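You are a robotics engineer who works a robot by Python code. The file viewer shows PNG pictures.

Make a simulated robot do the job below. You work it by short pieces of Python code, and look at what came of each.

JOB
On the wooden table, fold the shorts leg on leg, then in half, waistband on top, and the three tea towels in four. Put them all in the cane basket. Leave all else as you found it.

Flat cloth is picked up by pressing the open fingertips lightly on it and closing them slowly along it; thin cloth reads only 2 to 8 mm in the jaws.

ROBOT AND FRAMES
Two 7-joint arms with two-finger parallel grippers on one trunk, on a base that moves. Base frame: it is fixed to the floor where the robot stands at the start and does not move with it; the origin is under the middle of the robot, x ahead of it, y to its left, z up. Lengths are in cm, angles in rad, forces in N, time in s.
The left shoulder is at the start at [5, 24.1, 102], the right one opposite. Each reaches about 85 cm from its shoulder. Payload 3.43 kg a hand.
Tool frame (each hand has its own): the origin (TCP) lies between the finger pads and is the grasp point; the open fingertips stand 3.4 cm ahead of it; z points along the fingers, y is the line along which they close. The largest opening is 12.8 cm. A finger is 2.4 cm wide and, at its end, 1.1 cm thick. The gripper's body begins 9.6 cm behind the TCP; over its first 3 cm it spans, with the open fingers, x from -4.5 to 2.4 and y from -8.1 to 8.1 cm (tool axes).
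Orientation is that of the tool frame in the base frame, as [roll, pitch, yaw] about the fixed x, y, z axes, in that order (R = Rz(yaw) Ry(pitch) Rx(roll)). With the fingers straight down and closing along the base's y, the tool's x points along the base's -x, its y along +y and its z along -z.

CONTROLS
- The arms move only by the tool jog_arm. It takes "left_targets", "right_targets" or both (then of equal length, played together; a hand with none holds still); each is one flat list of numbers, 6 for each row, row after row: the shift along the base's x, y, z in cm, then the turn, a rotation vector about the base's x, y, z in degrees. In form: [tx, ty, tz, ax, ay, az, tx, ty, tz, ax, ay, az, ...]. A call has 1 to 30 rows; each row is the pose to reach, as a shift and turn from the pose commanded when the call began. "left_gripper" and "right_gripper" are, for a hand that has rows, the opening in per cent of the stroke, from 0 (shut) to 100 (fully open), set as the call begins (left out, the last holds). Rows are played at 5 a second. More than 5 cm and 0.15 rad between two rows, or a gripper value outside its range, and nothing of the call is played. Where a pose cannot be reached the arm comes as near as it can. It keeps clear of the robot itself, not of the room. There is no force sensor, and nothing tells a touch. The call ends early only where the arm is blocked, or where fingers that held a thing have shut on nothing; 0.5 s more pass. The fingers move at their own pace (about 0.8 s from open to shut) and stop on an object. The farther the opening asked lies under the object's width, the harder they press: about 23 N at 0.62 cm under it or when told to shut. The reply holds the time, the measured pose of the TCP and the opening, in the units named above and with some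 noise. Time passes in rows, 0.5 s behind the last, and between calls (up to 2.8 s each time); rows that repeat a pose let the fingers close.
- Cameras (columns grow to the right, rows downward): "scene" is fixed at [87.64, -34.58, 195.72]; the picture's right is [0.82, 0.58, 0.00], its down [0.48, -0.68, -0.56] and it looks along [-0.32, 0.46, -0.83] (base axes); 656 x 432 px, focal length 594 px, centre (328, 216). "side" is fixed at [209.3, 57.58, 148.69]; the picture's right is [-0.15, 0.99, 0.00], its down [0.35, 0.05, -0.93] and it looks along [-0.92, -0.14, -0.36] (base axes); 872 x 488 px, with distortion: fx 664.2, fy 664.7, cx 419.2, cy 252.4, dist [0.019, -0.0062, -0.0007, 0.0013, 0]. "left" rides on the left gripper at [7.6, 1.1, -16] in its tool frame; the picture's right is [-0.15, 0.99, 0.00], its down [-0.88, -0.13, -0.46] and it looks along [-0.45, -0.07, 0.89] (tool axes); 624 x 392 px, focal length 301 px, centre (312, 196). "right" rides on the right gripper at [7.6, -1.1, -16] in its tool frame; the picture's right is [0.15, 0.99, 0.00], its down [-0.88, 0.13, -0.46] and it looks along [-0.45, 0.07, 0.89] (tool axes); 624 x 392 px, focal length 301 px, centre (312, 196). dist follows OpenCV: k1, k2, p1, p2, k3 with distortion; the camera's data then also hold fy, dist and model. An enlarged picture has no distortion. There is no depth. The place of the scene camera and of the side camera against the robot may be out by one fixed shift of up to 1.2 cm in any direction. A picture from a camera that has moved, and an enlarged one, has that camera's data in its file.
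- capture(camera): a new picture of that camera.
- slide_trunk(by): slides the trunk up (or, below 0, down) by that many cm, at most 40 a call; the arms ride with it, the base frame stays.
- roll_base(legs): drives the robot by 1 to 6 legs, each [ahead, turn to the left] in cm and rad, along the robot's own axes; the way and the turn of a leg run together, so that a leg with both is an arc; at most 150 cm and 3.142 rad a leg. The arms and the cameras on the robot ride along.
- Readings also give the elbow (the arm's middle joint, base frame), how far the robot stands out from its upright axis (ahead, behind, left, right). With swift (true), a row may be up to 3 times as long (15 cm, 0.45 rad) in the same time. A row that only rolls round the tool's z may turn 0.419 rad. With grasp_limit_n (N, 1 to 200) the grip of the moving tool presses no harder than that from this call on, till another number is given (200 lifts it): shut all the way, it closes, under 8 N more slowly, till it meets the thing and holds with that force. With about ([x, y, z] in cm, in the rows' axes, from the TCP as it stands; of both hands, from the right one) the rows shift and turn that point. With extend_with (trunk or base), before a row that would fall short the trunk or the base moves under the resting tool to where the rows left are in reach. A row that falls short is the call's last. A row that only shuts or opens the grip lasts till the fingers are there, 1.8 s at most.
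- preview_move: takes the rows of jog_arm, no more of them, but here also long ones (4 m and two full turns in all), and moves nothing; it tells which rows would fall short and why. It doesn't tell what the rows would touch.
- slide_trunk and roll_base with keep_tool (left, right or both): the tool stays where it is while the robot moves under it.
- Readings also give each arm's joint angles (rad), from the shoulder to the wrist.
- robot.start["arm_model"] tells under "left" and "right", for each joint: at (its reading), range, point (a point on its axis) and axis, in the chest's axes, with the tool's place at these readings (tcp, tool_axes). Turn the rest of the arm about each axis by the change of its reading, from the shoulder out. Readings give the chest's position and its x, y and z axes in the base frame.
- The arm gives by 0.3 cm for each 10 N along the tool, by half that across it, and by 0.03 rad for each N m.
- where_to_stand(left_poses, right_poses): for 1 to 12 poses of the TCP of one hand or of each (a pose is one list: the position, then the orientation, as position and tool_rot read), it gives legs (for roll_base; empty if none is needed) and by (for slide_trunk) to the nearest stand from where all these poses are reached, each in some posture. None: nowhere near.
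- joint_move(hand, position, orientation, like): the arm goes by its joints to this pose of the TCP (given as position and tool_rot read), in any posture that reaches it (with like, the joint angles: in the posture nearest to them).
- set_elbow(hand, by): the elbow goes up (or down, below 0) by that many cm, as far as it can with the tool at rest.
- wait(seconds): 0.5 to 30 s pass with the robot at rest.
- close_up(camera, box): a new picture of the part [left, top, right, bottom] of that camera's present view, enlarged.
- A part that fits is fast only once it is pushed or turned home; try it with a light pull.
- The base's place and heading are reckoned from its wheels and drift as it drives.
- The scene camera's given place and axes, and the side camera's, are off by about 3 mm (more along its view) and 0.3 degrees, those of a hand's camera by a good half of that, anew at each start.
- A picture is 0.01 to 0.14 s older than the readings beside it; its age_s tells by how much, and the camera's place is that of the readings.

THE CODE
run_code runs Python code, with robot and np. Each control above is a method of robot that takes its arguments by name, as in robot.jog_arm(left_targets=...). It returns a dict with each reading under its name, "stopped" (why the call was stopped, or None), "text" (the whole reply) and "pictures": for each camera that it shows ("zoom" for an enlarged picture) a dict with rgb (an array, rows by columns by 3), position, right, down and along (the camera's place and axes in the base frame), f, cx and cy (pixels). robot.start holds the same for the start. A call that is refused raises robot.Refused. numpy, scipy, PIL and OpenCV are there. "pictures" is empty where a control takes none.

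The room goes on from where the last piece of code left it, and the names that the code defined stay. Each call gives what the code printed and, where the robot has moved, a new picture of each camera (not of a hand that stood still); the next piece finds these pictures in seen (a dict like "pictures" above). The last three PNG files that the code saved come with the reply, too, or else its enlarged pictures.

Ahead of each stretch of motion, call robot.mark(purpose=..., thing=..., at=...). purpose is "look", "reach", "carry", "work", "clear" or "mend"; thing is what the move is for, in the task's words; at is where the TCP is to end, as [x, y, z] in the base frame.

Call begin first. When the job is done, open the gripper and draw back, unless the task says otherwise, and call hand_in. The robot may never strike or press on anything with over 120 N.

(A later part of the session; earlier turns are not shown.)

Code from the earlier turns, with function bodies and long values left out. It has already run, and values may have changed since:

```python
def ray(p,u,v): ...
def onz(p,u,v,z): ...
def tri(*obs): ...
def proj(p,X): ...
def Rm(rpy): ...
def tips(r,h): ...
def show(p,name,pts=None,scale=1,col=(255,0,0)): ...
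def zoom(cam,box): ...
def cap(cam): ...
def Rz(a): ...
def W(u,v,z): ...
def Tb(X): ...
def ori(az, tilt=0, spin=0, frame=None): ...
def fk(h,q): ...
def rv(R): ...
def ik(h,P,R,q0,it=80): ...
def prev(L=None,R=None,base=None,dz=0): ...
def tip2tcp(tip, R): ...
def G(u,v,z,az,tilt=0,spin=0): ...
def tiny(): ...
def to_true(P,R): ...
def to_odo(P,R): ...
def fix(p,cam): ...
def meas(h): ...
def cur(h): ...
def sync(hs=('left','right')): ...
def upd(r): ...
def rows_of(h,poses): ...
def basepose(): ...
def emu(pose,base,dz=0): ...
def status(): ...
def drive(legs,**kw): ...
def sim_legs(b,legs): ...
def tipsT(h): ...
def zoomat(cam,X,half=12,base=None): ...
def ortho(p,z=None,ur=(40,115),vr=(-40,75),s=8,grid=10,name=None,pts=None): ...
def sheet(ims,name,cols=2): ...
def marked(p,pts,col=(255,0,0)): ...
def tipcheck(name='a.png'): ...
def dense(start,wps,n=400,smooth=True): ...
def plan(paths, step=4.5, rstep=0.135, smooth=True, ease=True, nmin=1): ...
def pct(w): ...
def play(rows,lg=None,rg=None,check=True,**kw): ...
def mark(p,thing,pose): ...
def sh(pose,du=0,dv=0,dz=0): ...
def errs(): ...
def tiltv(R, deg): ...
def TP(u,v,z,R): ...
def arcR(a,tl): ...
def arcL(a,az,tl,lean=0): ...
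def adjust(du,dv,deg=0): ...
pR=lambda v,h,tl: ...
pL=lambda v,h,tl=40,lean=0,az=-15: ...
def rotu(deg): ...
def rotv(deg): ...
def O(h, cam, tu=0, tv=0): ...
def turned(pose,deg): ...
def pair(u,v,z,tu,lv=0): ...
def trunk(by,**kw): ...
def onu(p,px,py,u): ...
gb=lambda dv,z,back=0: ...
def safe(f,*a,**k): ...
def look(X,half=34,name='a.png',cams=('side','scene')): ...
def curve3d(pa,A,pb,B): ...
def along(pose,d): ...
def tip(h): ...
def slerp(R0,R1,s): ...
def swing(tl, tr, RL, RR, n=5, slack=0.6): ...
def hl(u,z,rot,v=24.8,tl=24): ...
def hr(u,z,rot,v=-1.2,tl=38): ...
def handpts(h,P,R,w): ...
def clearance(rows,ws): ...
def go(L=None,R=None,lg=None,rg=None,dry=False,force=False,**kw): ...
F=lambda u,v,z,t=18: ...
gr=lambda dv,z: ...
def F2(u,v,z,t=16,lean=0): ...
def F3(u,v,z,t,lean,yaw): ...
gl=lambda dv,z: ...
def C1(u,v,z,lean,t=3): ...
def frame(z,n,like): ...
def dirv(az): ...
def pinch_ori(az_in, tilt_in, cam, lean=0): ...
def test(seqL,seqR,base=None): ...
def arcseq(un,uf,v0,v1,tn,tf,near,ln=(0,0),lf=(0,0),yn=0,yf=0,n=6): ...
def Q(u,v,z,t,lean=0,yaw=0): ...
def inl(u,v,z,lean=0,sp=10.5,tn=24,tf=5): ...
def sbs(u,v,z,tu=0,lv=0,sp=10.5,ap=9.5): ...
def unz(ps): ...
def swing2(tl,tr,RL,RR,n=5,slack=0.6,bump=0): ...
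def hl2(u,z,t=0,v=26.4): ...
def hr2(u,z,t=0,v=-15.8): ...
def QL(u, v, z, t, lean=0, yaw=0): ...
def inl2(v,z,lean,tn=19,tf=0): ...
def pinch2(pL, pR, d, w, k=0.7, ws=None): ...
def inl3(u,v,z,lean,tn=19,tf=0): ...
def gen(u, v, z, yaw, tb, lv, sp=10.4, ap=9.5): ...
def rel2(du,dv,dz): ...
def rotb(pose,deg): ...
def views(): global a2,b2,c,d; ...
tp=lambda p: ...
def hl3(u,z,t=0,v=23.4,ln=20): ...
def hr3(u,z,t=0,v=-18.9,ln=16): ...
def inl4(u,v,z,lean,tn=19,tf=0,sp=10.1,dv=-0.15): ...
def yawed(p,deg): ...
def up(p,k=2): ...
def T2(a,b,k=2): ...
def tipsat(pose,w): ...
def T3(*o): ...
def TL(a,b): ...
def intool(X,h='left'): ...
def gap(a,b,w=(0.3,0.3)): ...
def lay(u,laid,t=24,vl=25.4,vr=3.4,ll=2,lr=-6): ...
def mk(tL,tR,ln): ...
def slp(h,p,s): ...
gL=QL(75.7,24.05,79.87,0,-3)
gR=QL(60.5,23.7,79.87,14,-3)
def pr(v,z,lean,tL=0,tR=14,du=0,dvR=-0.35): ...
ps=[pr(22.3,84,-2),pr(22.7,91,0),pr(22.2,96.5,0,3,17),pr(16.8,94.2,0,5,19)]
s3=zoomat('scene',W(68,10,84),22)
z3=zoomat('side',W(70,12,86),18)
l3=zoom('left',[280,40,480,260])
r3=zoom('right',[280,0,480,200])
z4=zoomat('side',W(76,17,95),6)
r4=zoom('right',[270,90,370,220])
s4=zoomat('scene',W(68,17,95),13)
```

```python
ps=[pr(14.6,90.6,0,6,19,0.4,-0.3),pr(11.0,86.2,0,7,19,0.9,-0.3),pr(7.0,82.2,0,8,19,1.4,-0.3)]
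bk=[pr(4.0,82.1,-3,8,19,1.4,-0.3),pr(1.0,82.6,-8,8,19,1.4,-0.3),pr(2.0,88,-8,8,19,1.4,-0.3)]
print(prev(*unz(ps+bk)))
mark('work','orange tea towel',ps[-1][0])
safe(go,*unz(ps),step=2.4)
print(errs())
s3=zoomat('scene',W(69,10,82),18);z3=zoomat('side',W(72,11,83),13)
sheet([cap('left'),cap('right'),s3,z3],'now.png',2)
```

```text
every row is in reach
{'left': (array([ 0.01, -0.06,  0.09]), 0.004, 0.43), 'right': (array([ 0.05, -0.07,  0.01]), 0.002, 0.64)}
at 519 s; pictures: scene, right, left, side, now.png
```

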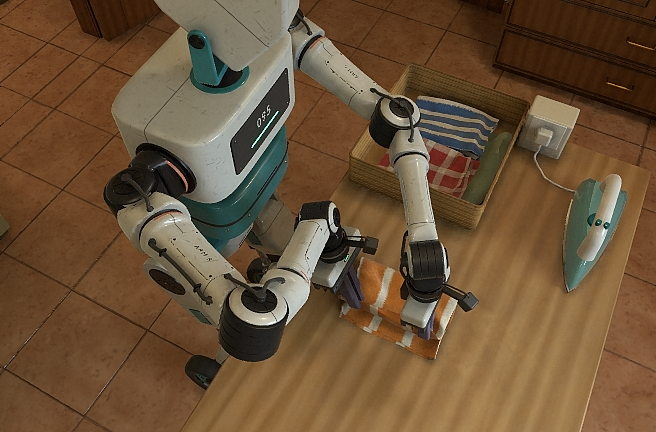

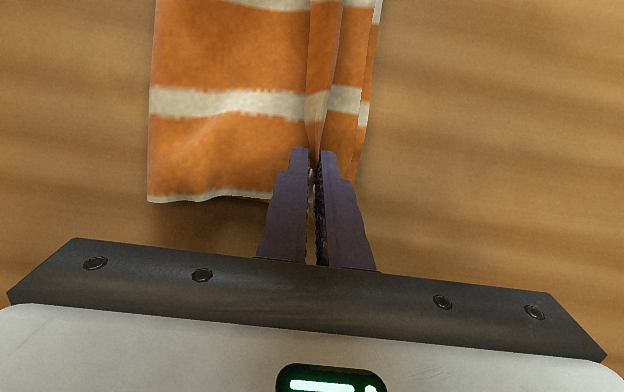

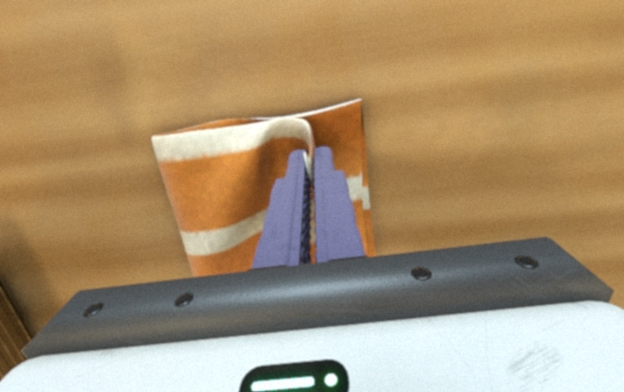

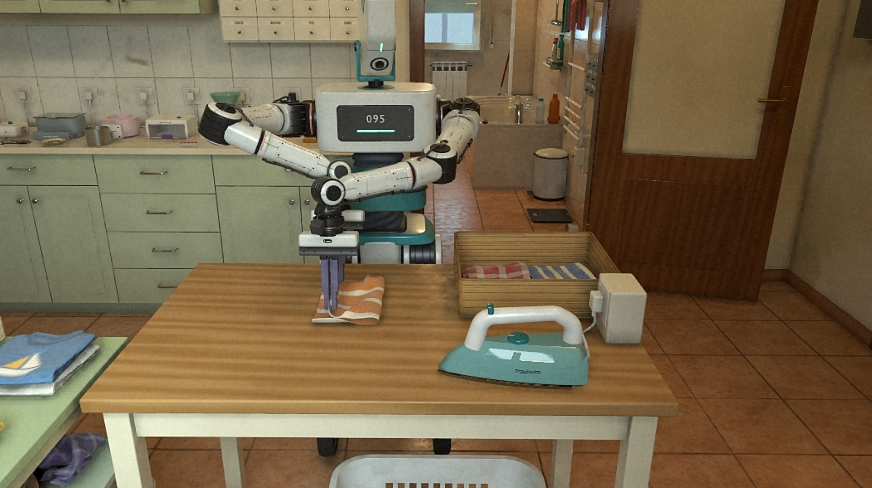

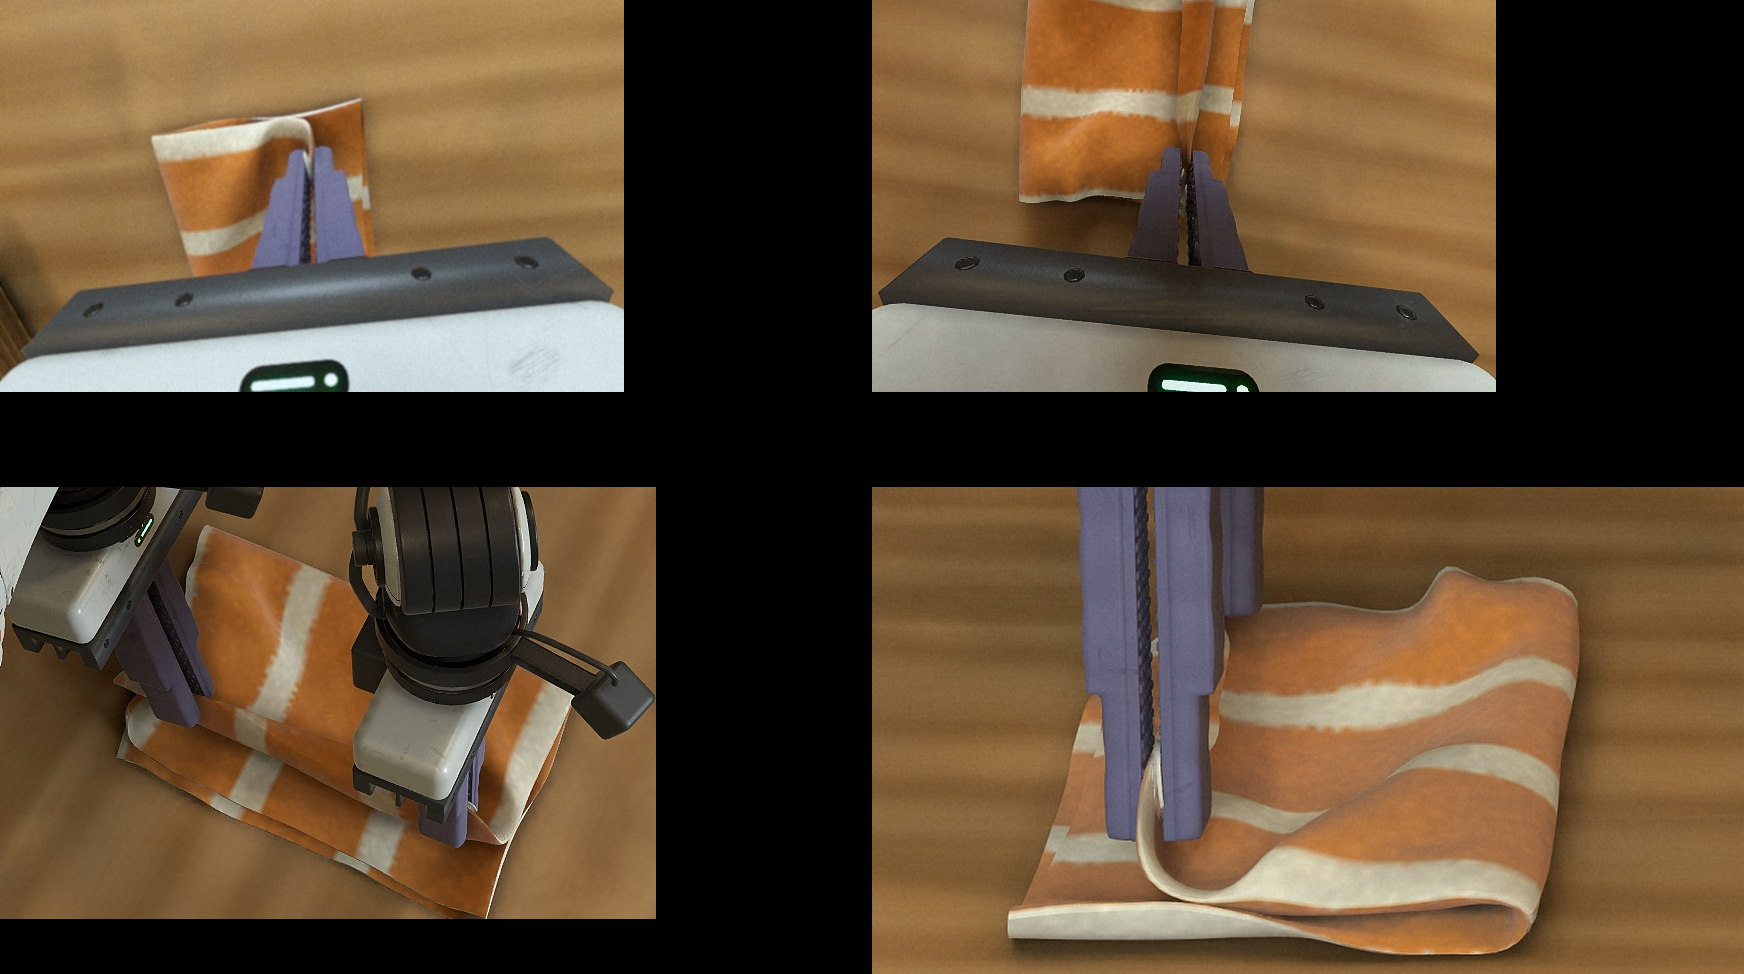

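```python
mark('clear','orange tea towel',bk[-1][0])
safe(go,[cur('left')],[cur('right')],lg=3.2,rg=3.2,nmin=2,ease=False)
bk=[pr(4.0,82.1,-3,9,19,1.4,-0.3),pr(0.5,82.3,-9,10,19,1.4,-0.3),pr(0.0,85,-11,10,19,1.4,-0.3),pr(4.0,89.5,-8,8,19,1.4,-0.3)]
print(prev(*unz(bk)))
safe(go,*unz(bk),step=2.2)
print(errs())
s3=zoomat('scene',W(69,10,82),18);z3=zoomat('side',W(72,11,83),13)
sheet([cap('left'),cap('right'),s3,z3],'now.png',2)
```

```text
every row is in reach
{'left': (array([ 0.03, -0.03,  0.07]), 0.006, 3.22), 'right': (array([-0.02, -0.06,  0.01]), 0.004, 3.24)}
at 523 s; pictures: scene, right, left, side, now.png
```

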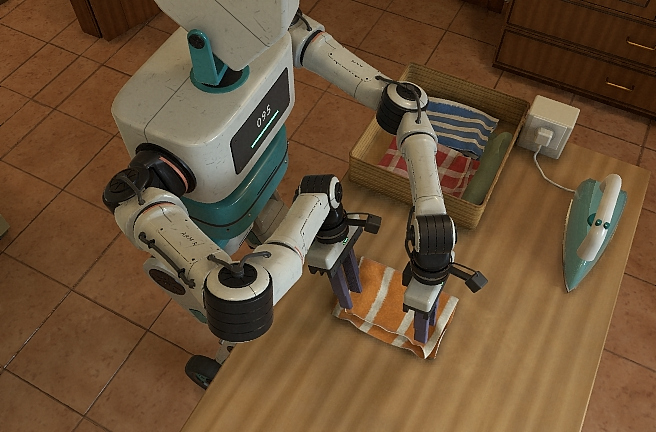

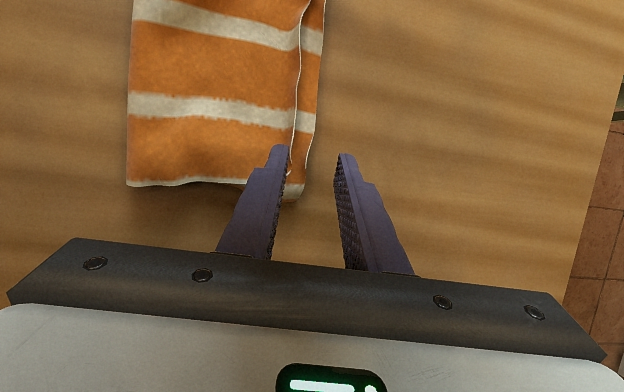

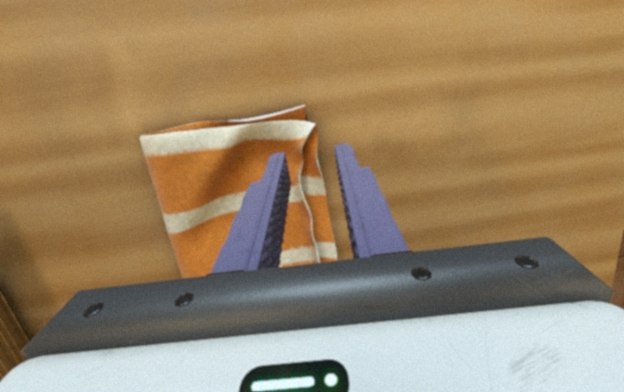

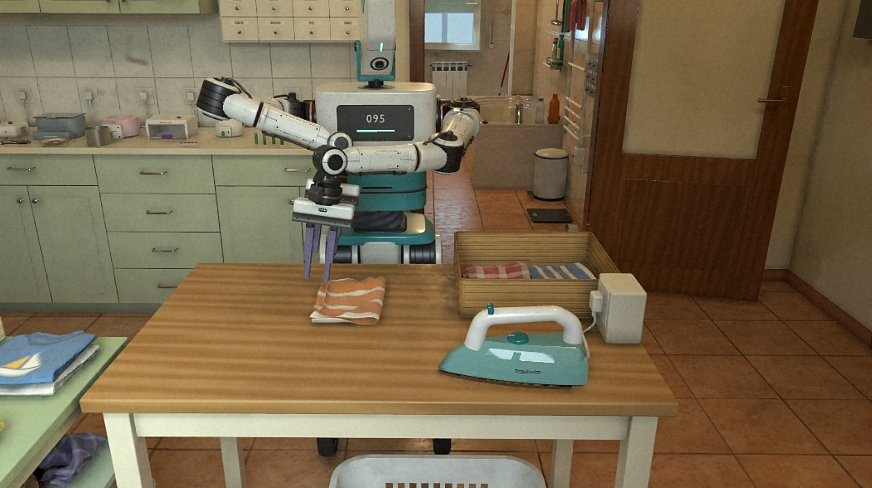

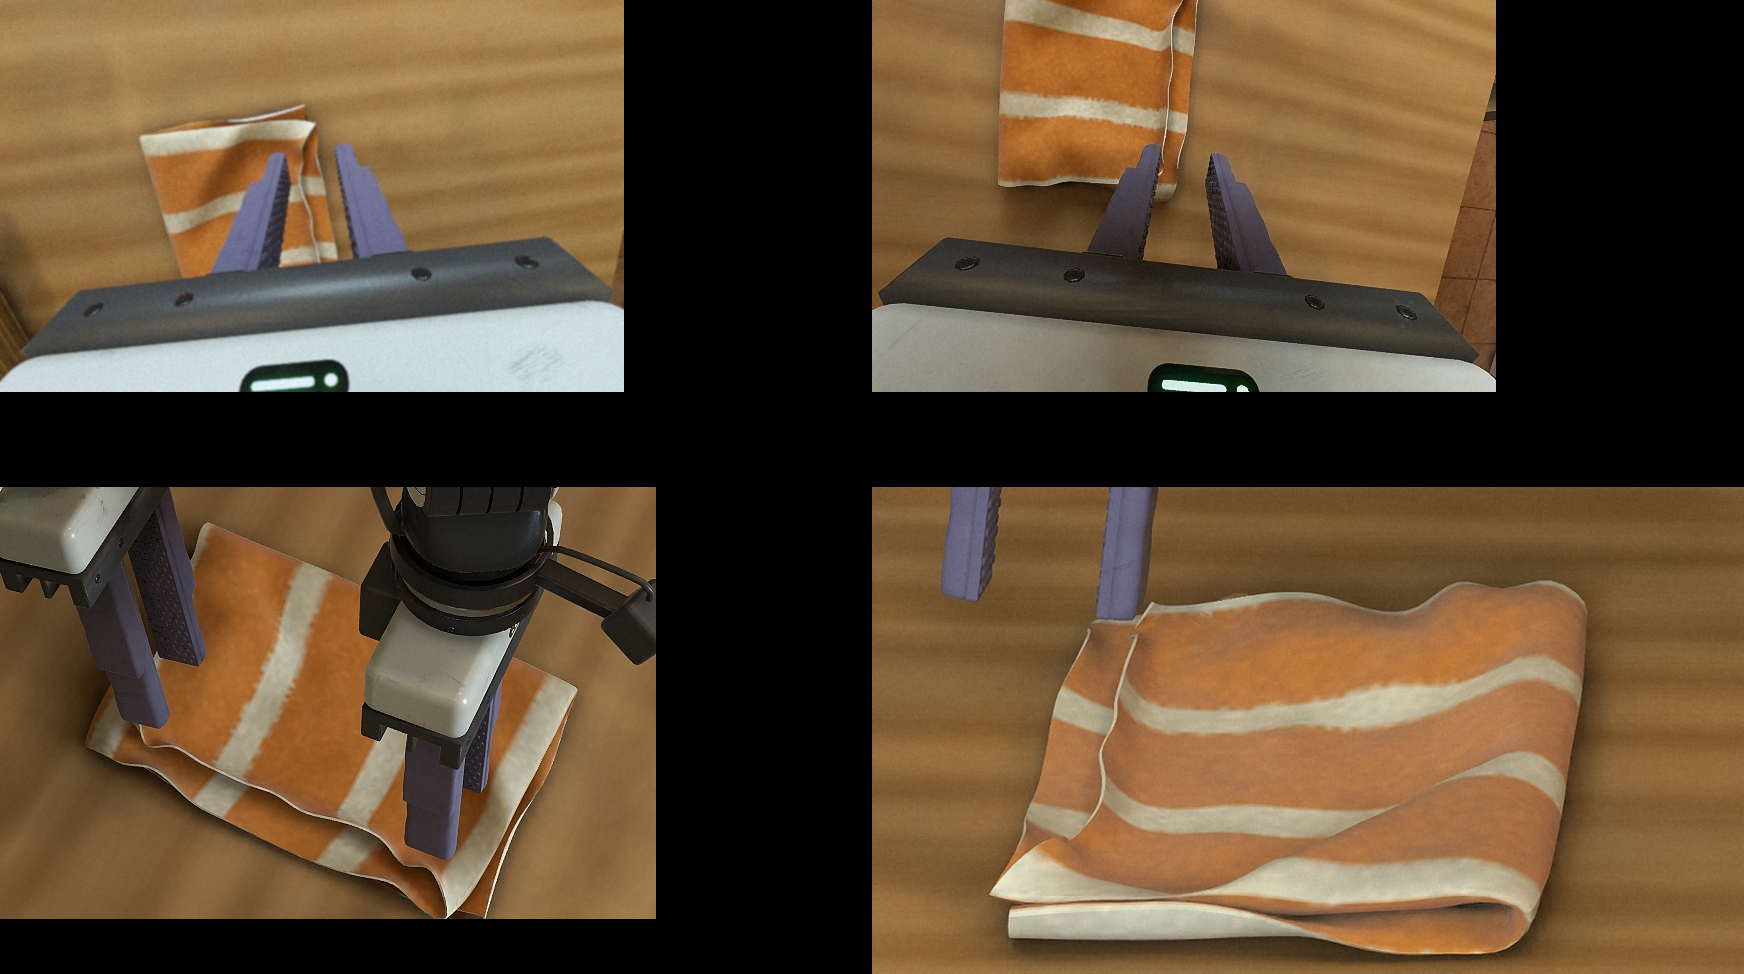

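```python
l3=zoom('left',[120,80,360,280]);r3=zoom('right',[100,0,340,210])
sheet([ortho(p,z=81.6,ur=(52,86),vr=(-4,26),s=18,grid=5) for p in(s3,l3,r3)],'a.png',3)
print(T3((s3,207,523-487),(r3,0,0))[1])
sb=zoomat('scene',W(61,55,85),26);zb=zoomat('side',W(61,55,86),24)
sheet([sb,zb,ortho(sb,z=84.5,ur=(42,82),vr=(32,78),s=12,grid=5)],'b.png',2)
```

```text
[2.58, 2.58]
at 523 s; pictures: a.png, b.png
```

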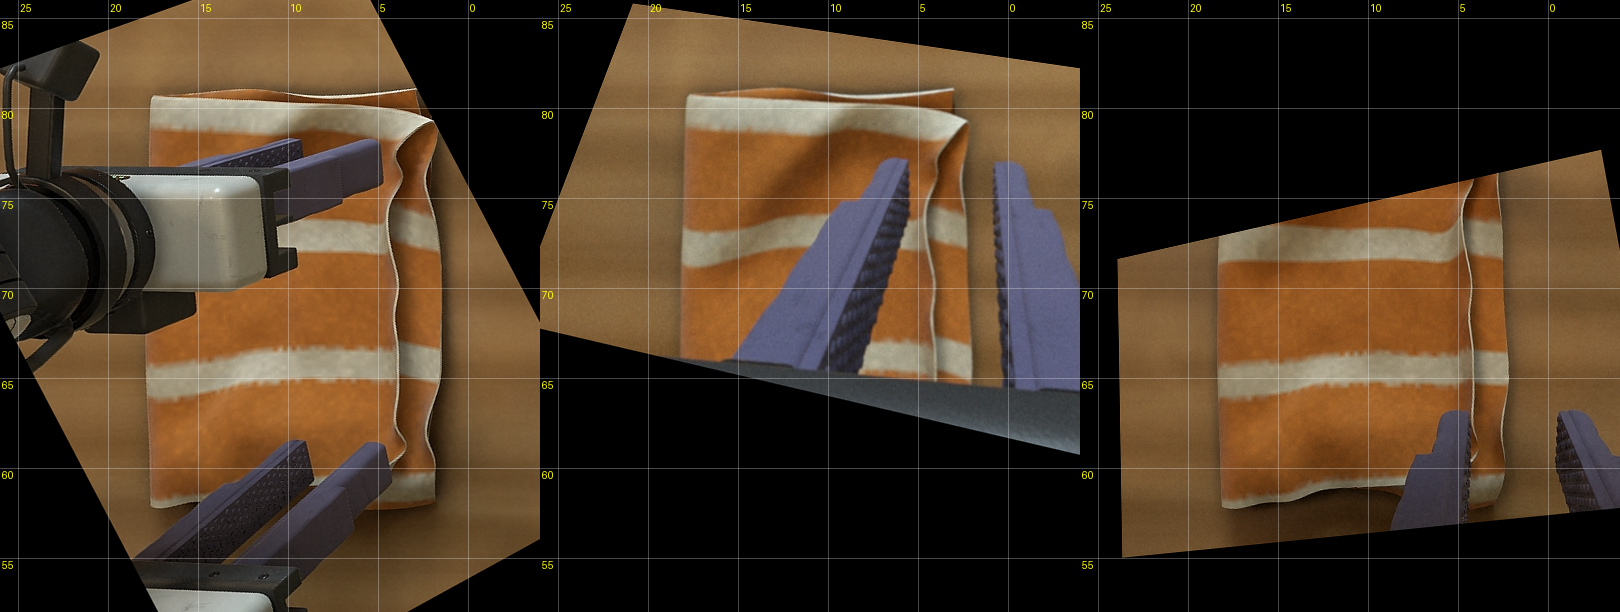

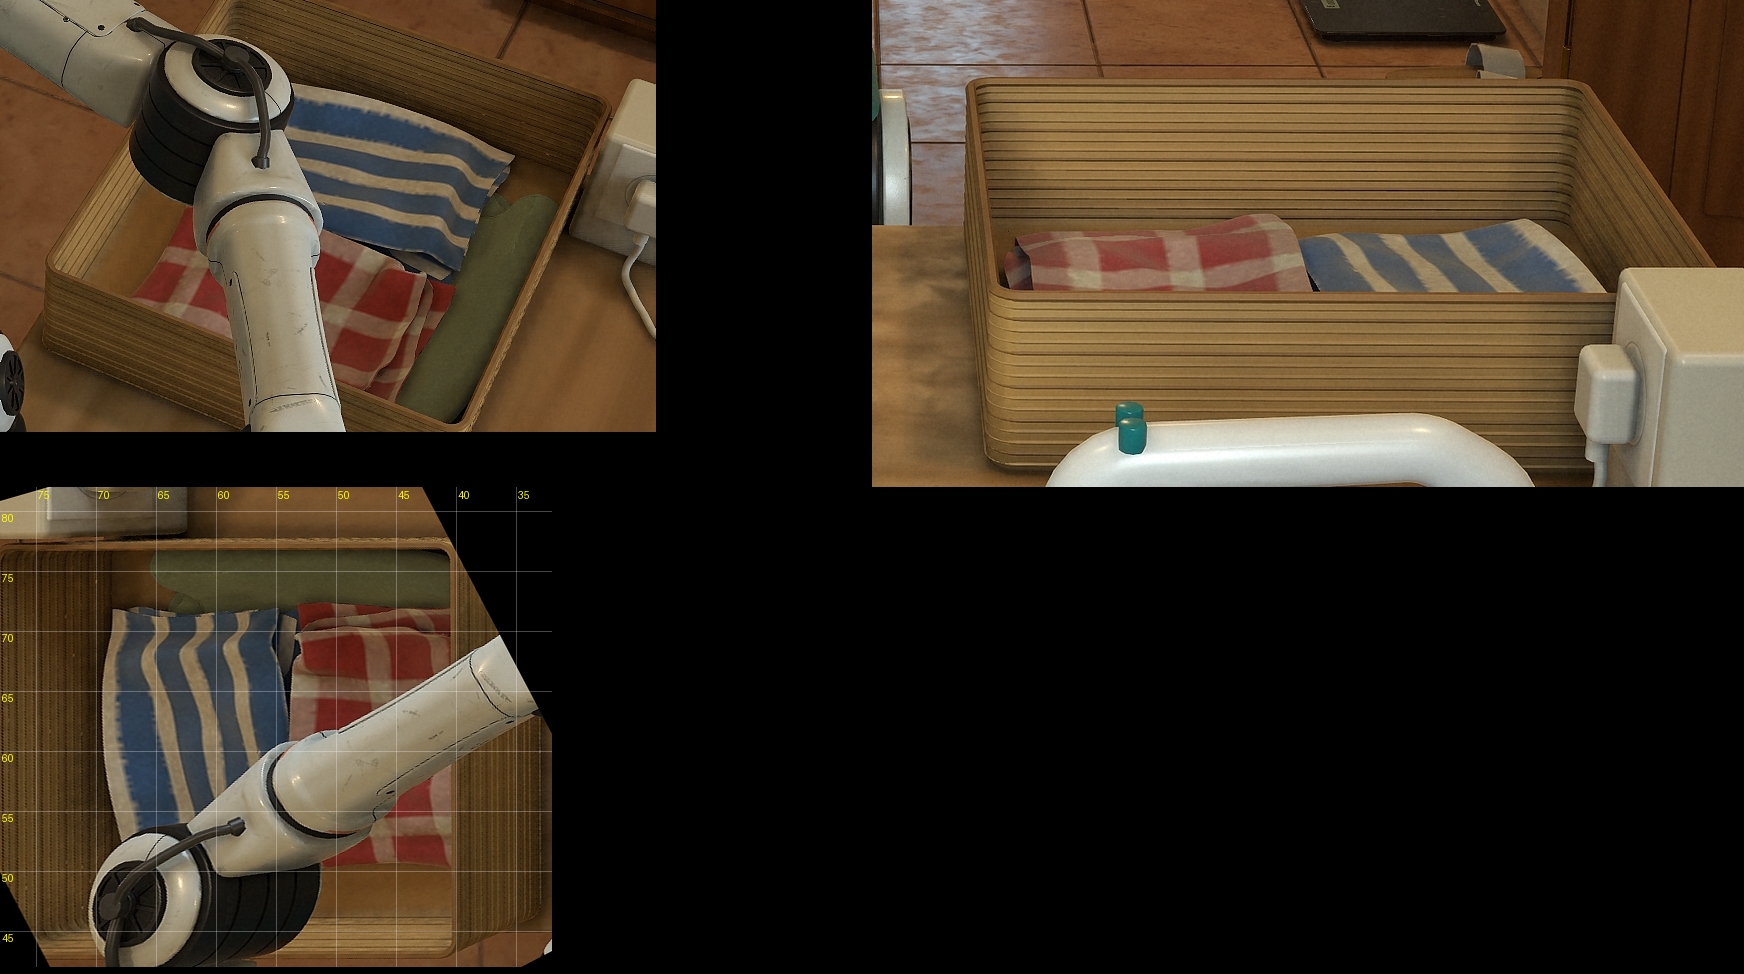

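```python
SP=13.0
cL,cR=gen(69.5,16.35,80.1,-0.6,5,9.5,SP);cR=yawed(sh(cR,0,0,0.39),15)
def G(u,v,z,yaw,tb,lv=9.5,k=1.0):
    a,b=gen(u,v,z,yaw,tb,lv,SP);return a,sh(b,0,0,0.39)
B3=(22.4,14.47,27.0);vc=54.5
top=tuple(emu(p,B3) for p in G(65,vc,111,90,28))
print([Tb(p[0]+3.4*p[1][:,2]).round(1) for p in top])
app=[(TP(76.6,11,89.5,slerp(cur('left')[1],cL[1],0.6)),TP(62.6,11,90,slerp(cur('right')[1],cR[1],0.6))),(sh(cL,0,0,4.4),sh(cR,0,0,4.4))]
lift=[G(69.5,14,88,0,6),G(70.5,15,98,8,10),G(74.5,22,107,36,20),top]
print(prev(*unz(app+[(cL,cR)]+lift)))
layb=[G(u,vc,z,90,tb) for u,z,tb in((65,111,28),(66,105,30),(67,100.5,30),(66,97.8,28),(62.5,94.5,24),(59,91,20),(56.2,87.6,16),(53,87.8,2),(54,100,8))]
print(prev(*unz(app+[(cL,cR)]+lift+[tuple(emu(p,B3) for p in q) for q in layb])))
print([gap(*q,(0.8,0.8)) for q in app+[(cL,cR)]+lift+layb])
```

```text
[array([ 80.6,  38.8, 111. ]), array([ 75.1,  27. , 111.4])]
every row is in reach
every row is in reach
[4.6, 4.8, 4.8, 4.7, 4.7, 4.7, 4.8, 4.8, 4.8, 4.8, 4.8, 4.7, 4.7, 4.7, 4.7, 4.7]
at 523 s; pictures: scene, side
```

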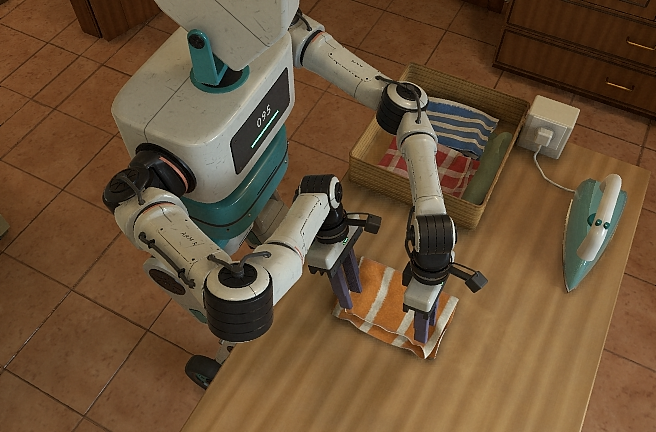

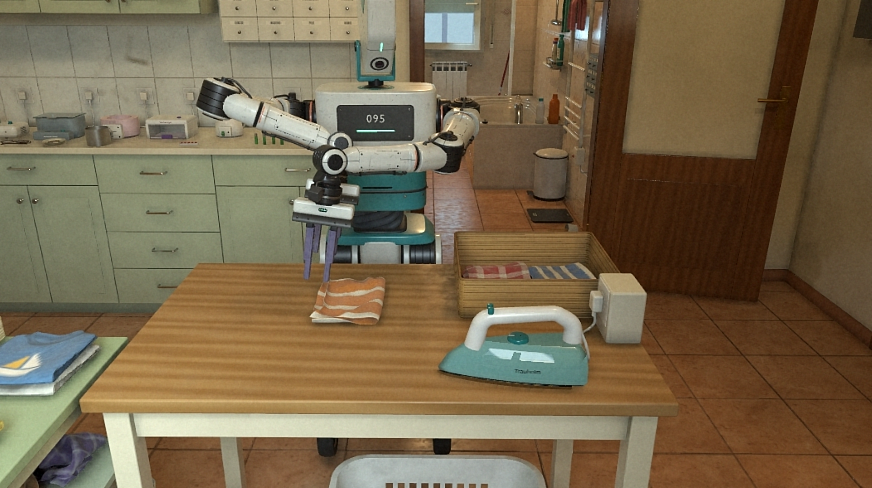

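```python
mark('reach','orange tea towel',cL)
safe(go,*unz(app),lg=5.4,rg=5.4,step=3.5)
l3=zoom('left',[210,60,410,220]);r3=zoom('right',[210,60,410,220]);s3=zoomat('scene',W(69,14,81),16);z3=zoomat('side',W(72,14,83),12)
T=np.r_[tipsat(cL,5.4),tipsat(cR,5.4)]
sheet([marked(p,T,(0,255,0)) for p in(l3,r3,s3,z3)],'now.png',2)
```

```text
at 524 s; pictures: scene, right, left, side, now.png
```

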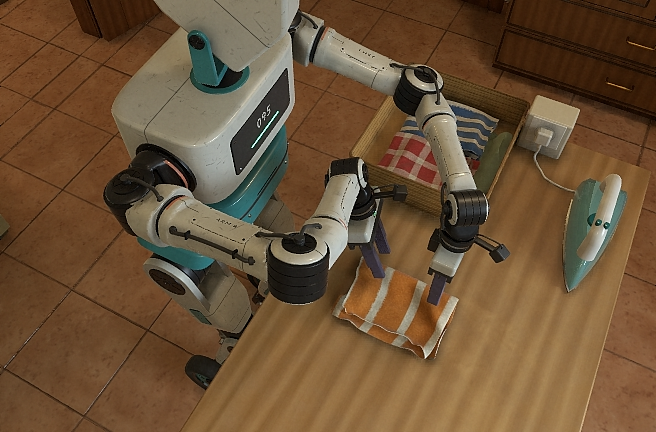

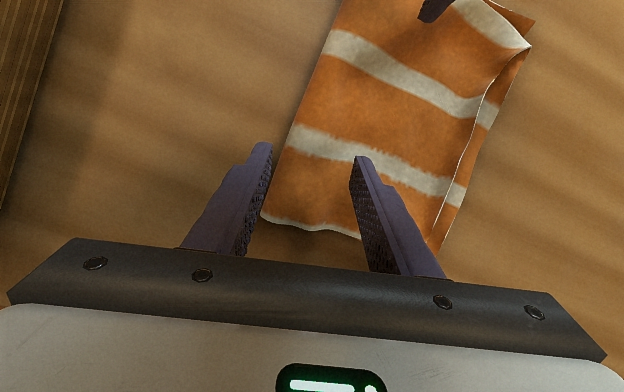

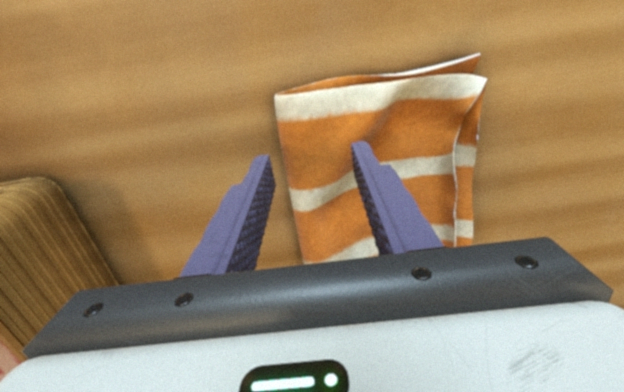

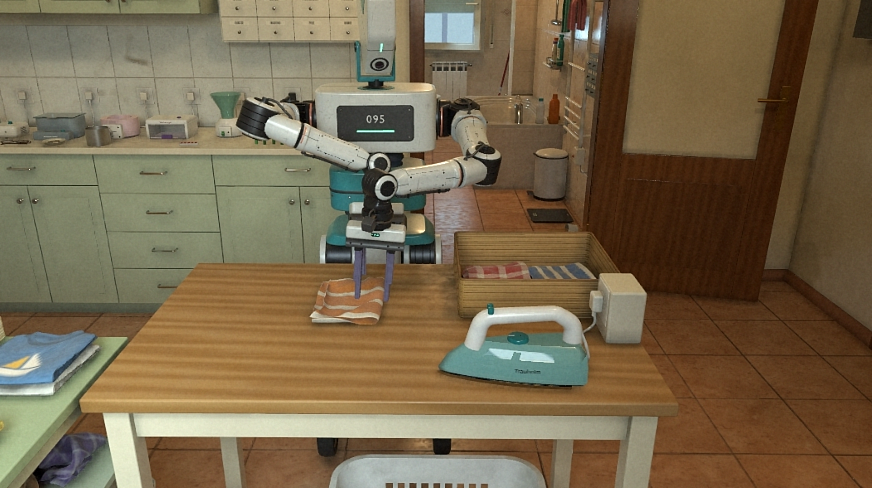

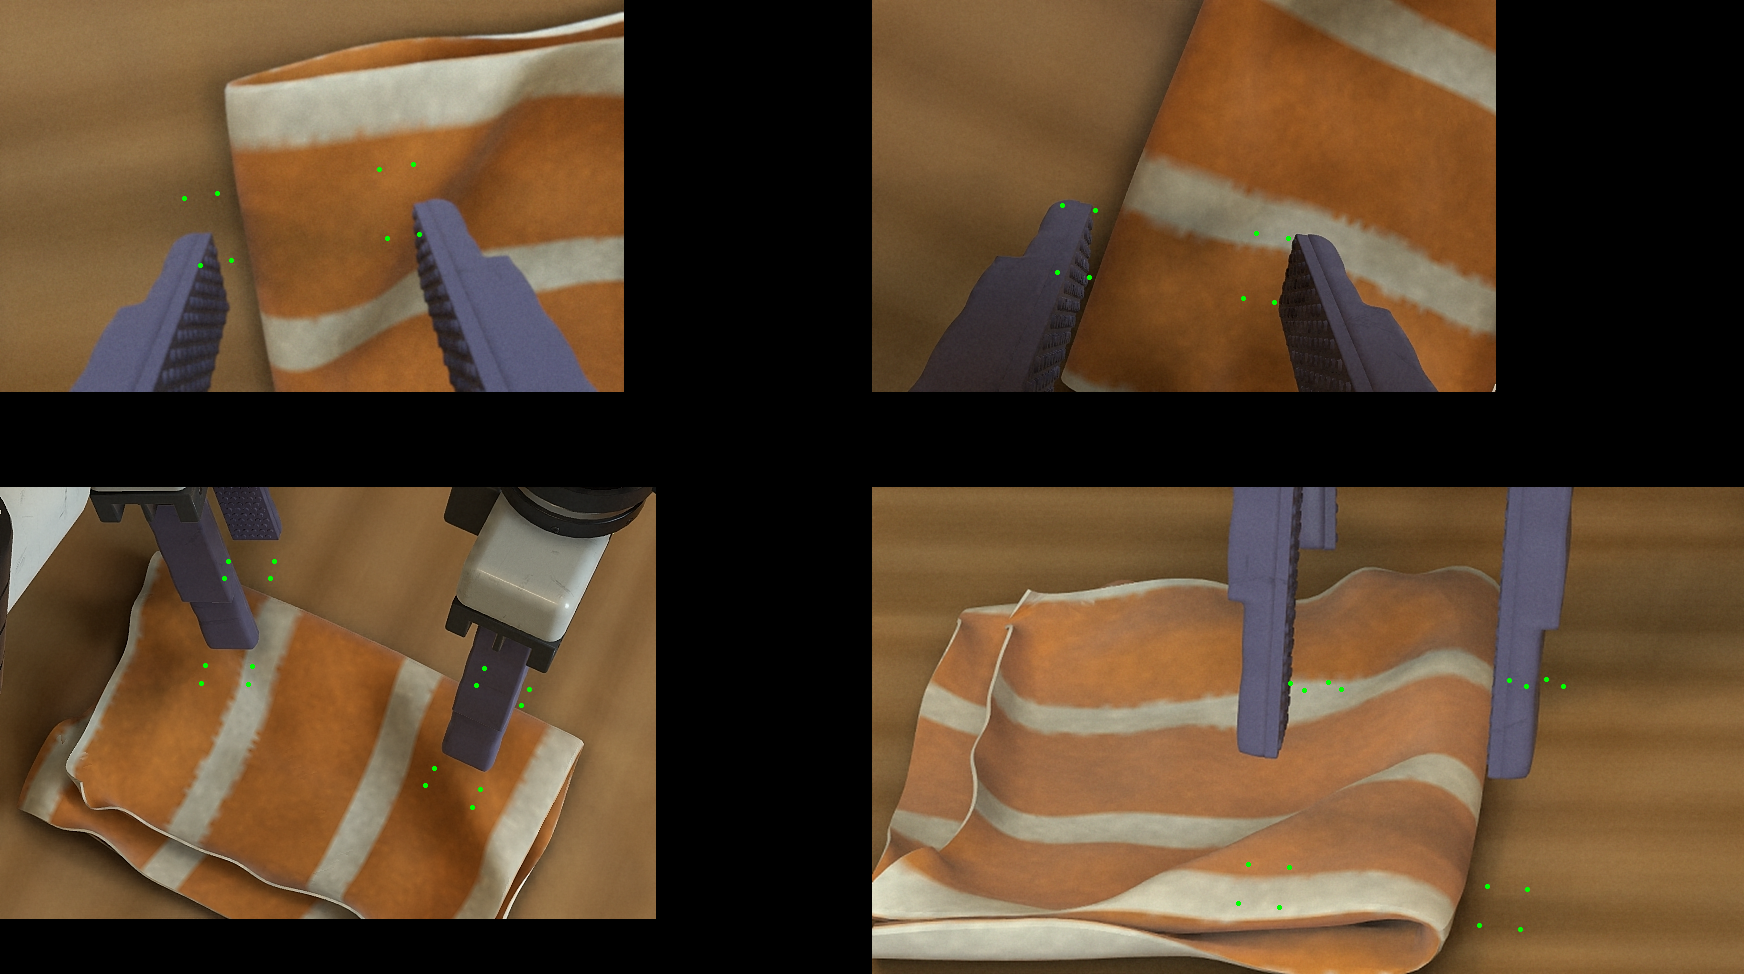

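```python
cL=sh(cL,0,0.15,0);cR=sh(cR,0,0.45,0)
safe(go,[cL],[cR],step=2.0)
print(errs())
print(pinch2(cL,cR,(0,-1),5.4,0.65))
print(errs())
l3=zoom('left',[210,60,410,220]);r3=zoom('right',[210,60,410,220]);s3=zoomat('scene',W(69,12,81),16);z3=zoomat('side',W(72,12,83),12)
sheet([l3,r3,s3,z3],'now.png',2)
```

```text
{'left': (array([-0.  , -0.03,  0.29]), 0.005, 5.47), 'right': (array([-0.02, -0.07,  0.19]), 0.004, 5.4)}
[(3.15, 3.16), (1.68, 1.64), (1.2, 0.69)]
{'left': (array([-0.01, -0.03,  0.28]), 0.005, 1.2), 'right': (array([0.19, 0.04, 0.46]), 0.012, 0.69)}
at 529 s; pictures: scene, right, left, side, now.png
```

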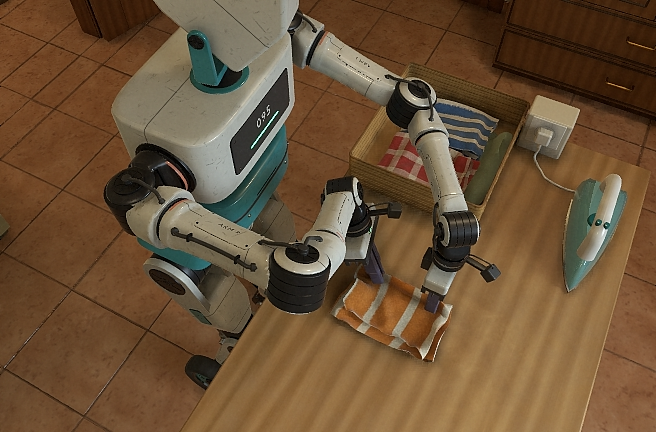

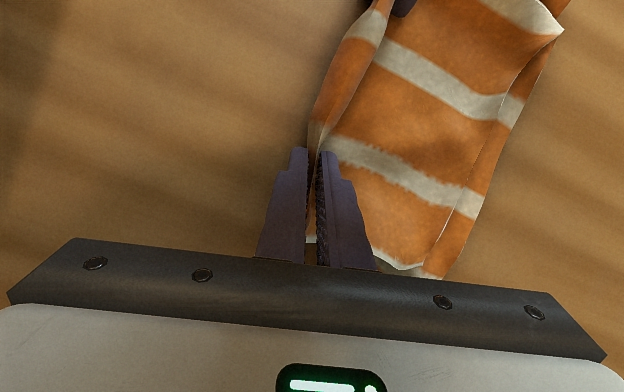

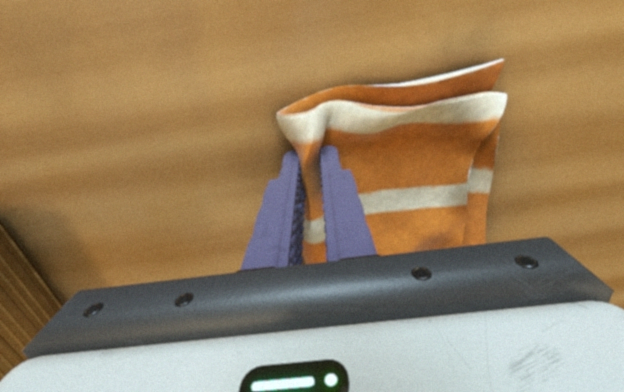

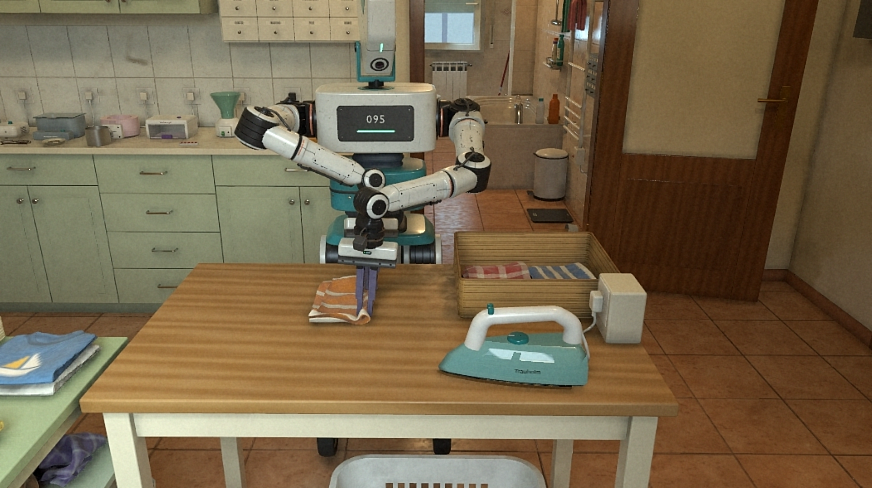

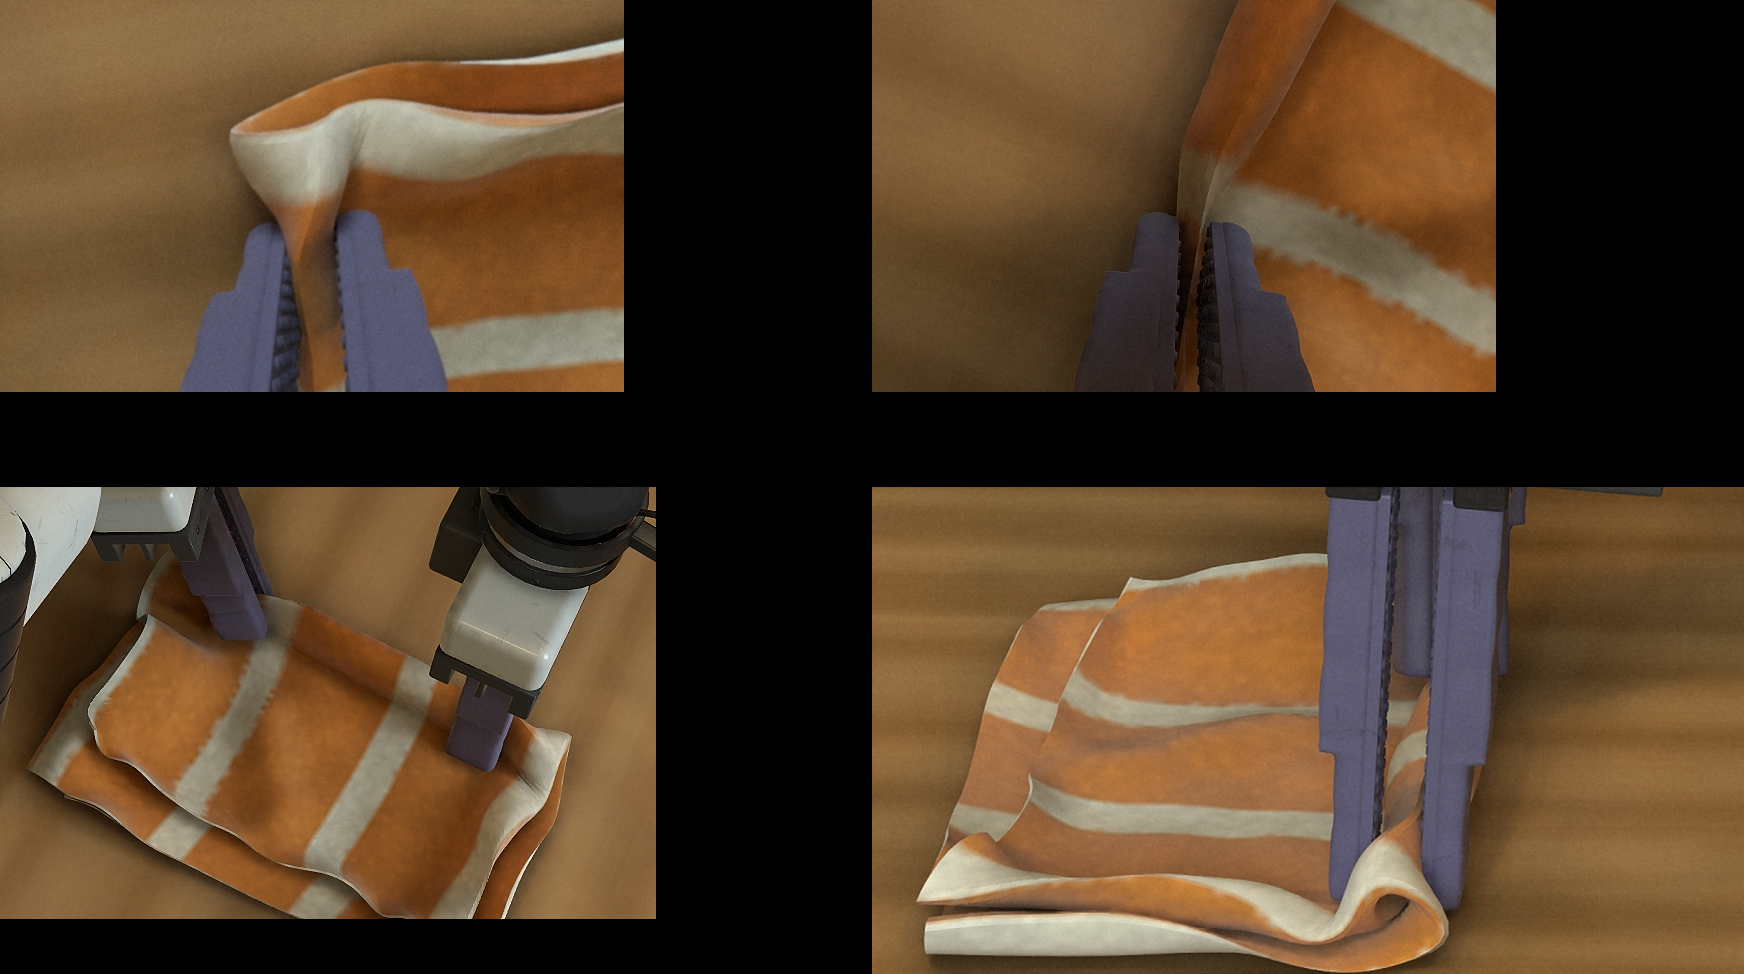

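```python
print(tip('left'),tip('right'))
def Gy(u,v,z,yaw,tb,y=0):
    a,b=G(u,v,z,yaw,tb);return a,yawed(b,y)
lift=[Gy(69.5,13.6,85,-1,5,12),Gy(69.6,13,91,0,6,7),Gy(70.5,15,98.5,8,10,2)]
mark('carry','orange tea towel',G(56.2,vc,87.6,90,16)[0])
safe(go,*unz(lift),step=3.0)
print(errs())
s3=zoomat('scene',W(70,14,90),18);z3=zoomat('side',W(72,14,91),18)
sheet([cap('left'),cap('right'),s3,z3],'now.png',2)
```

```text
[76.   14.48 80.1 ] [63.   14.92 80.49]
{'left': (array([ 0.05, -0.02,  0.03]), 0.004, 0.42), 'right': (array([ 0.07, -0.04,  0.  ]), 0.005, 0.39)}
at 532 s; pictures: scene, right, left, side, now.png
```

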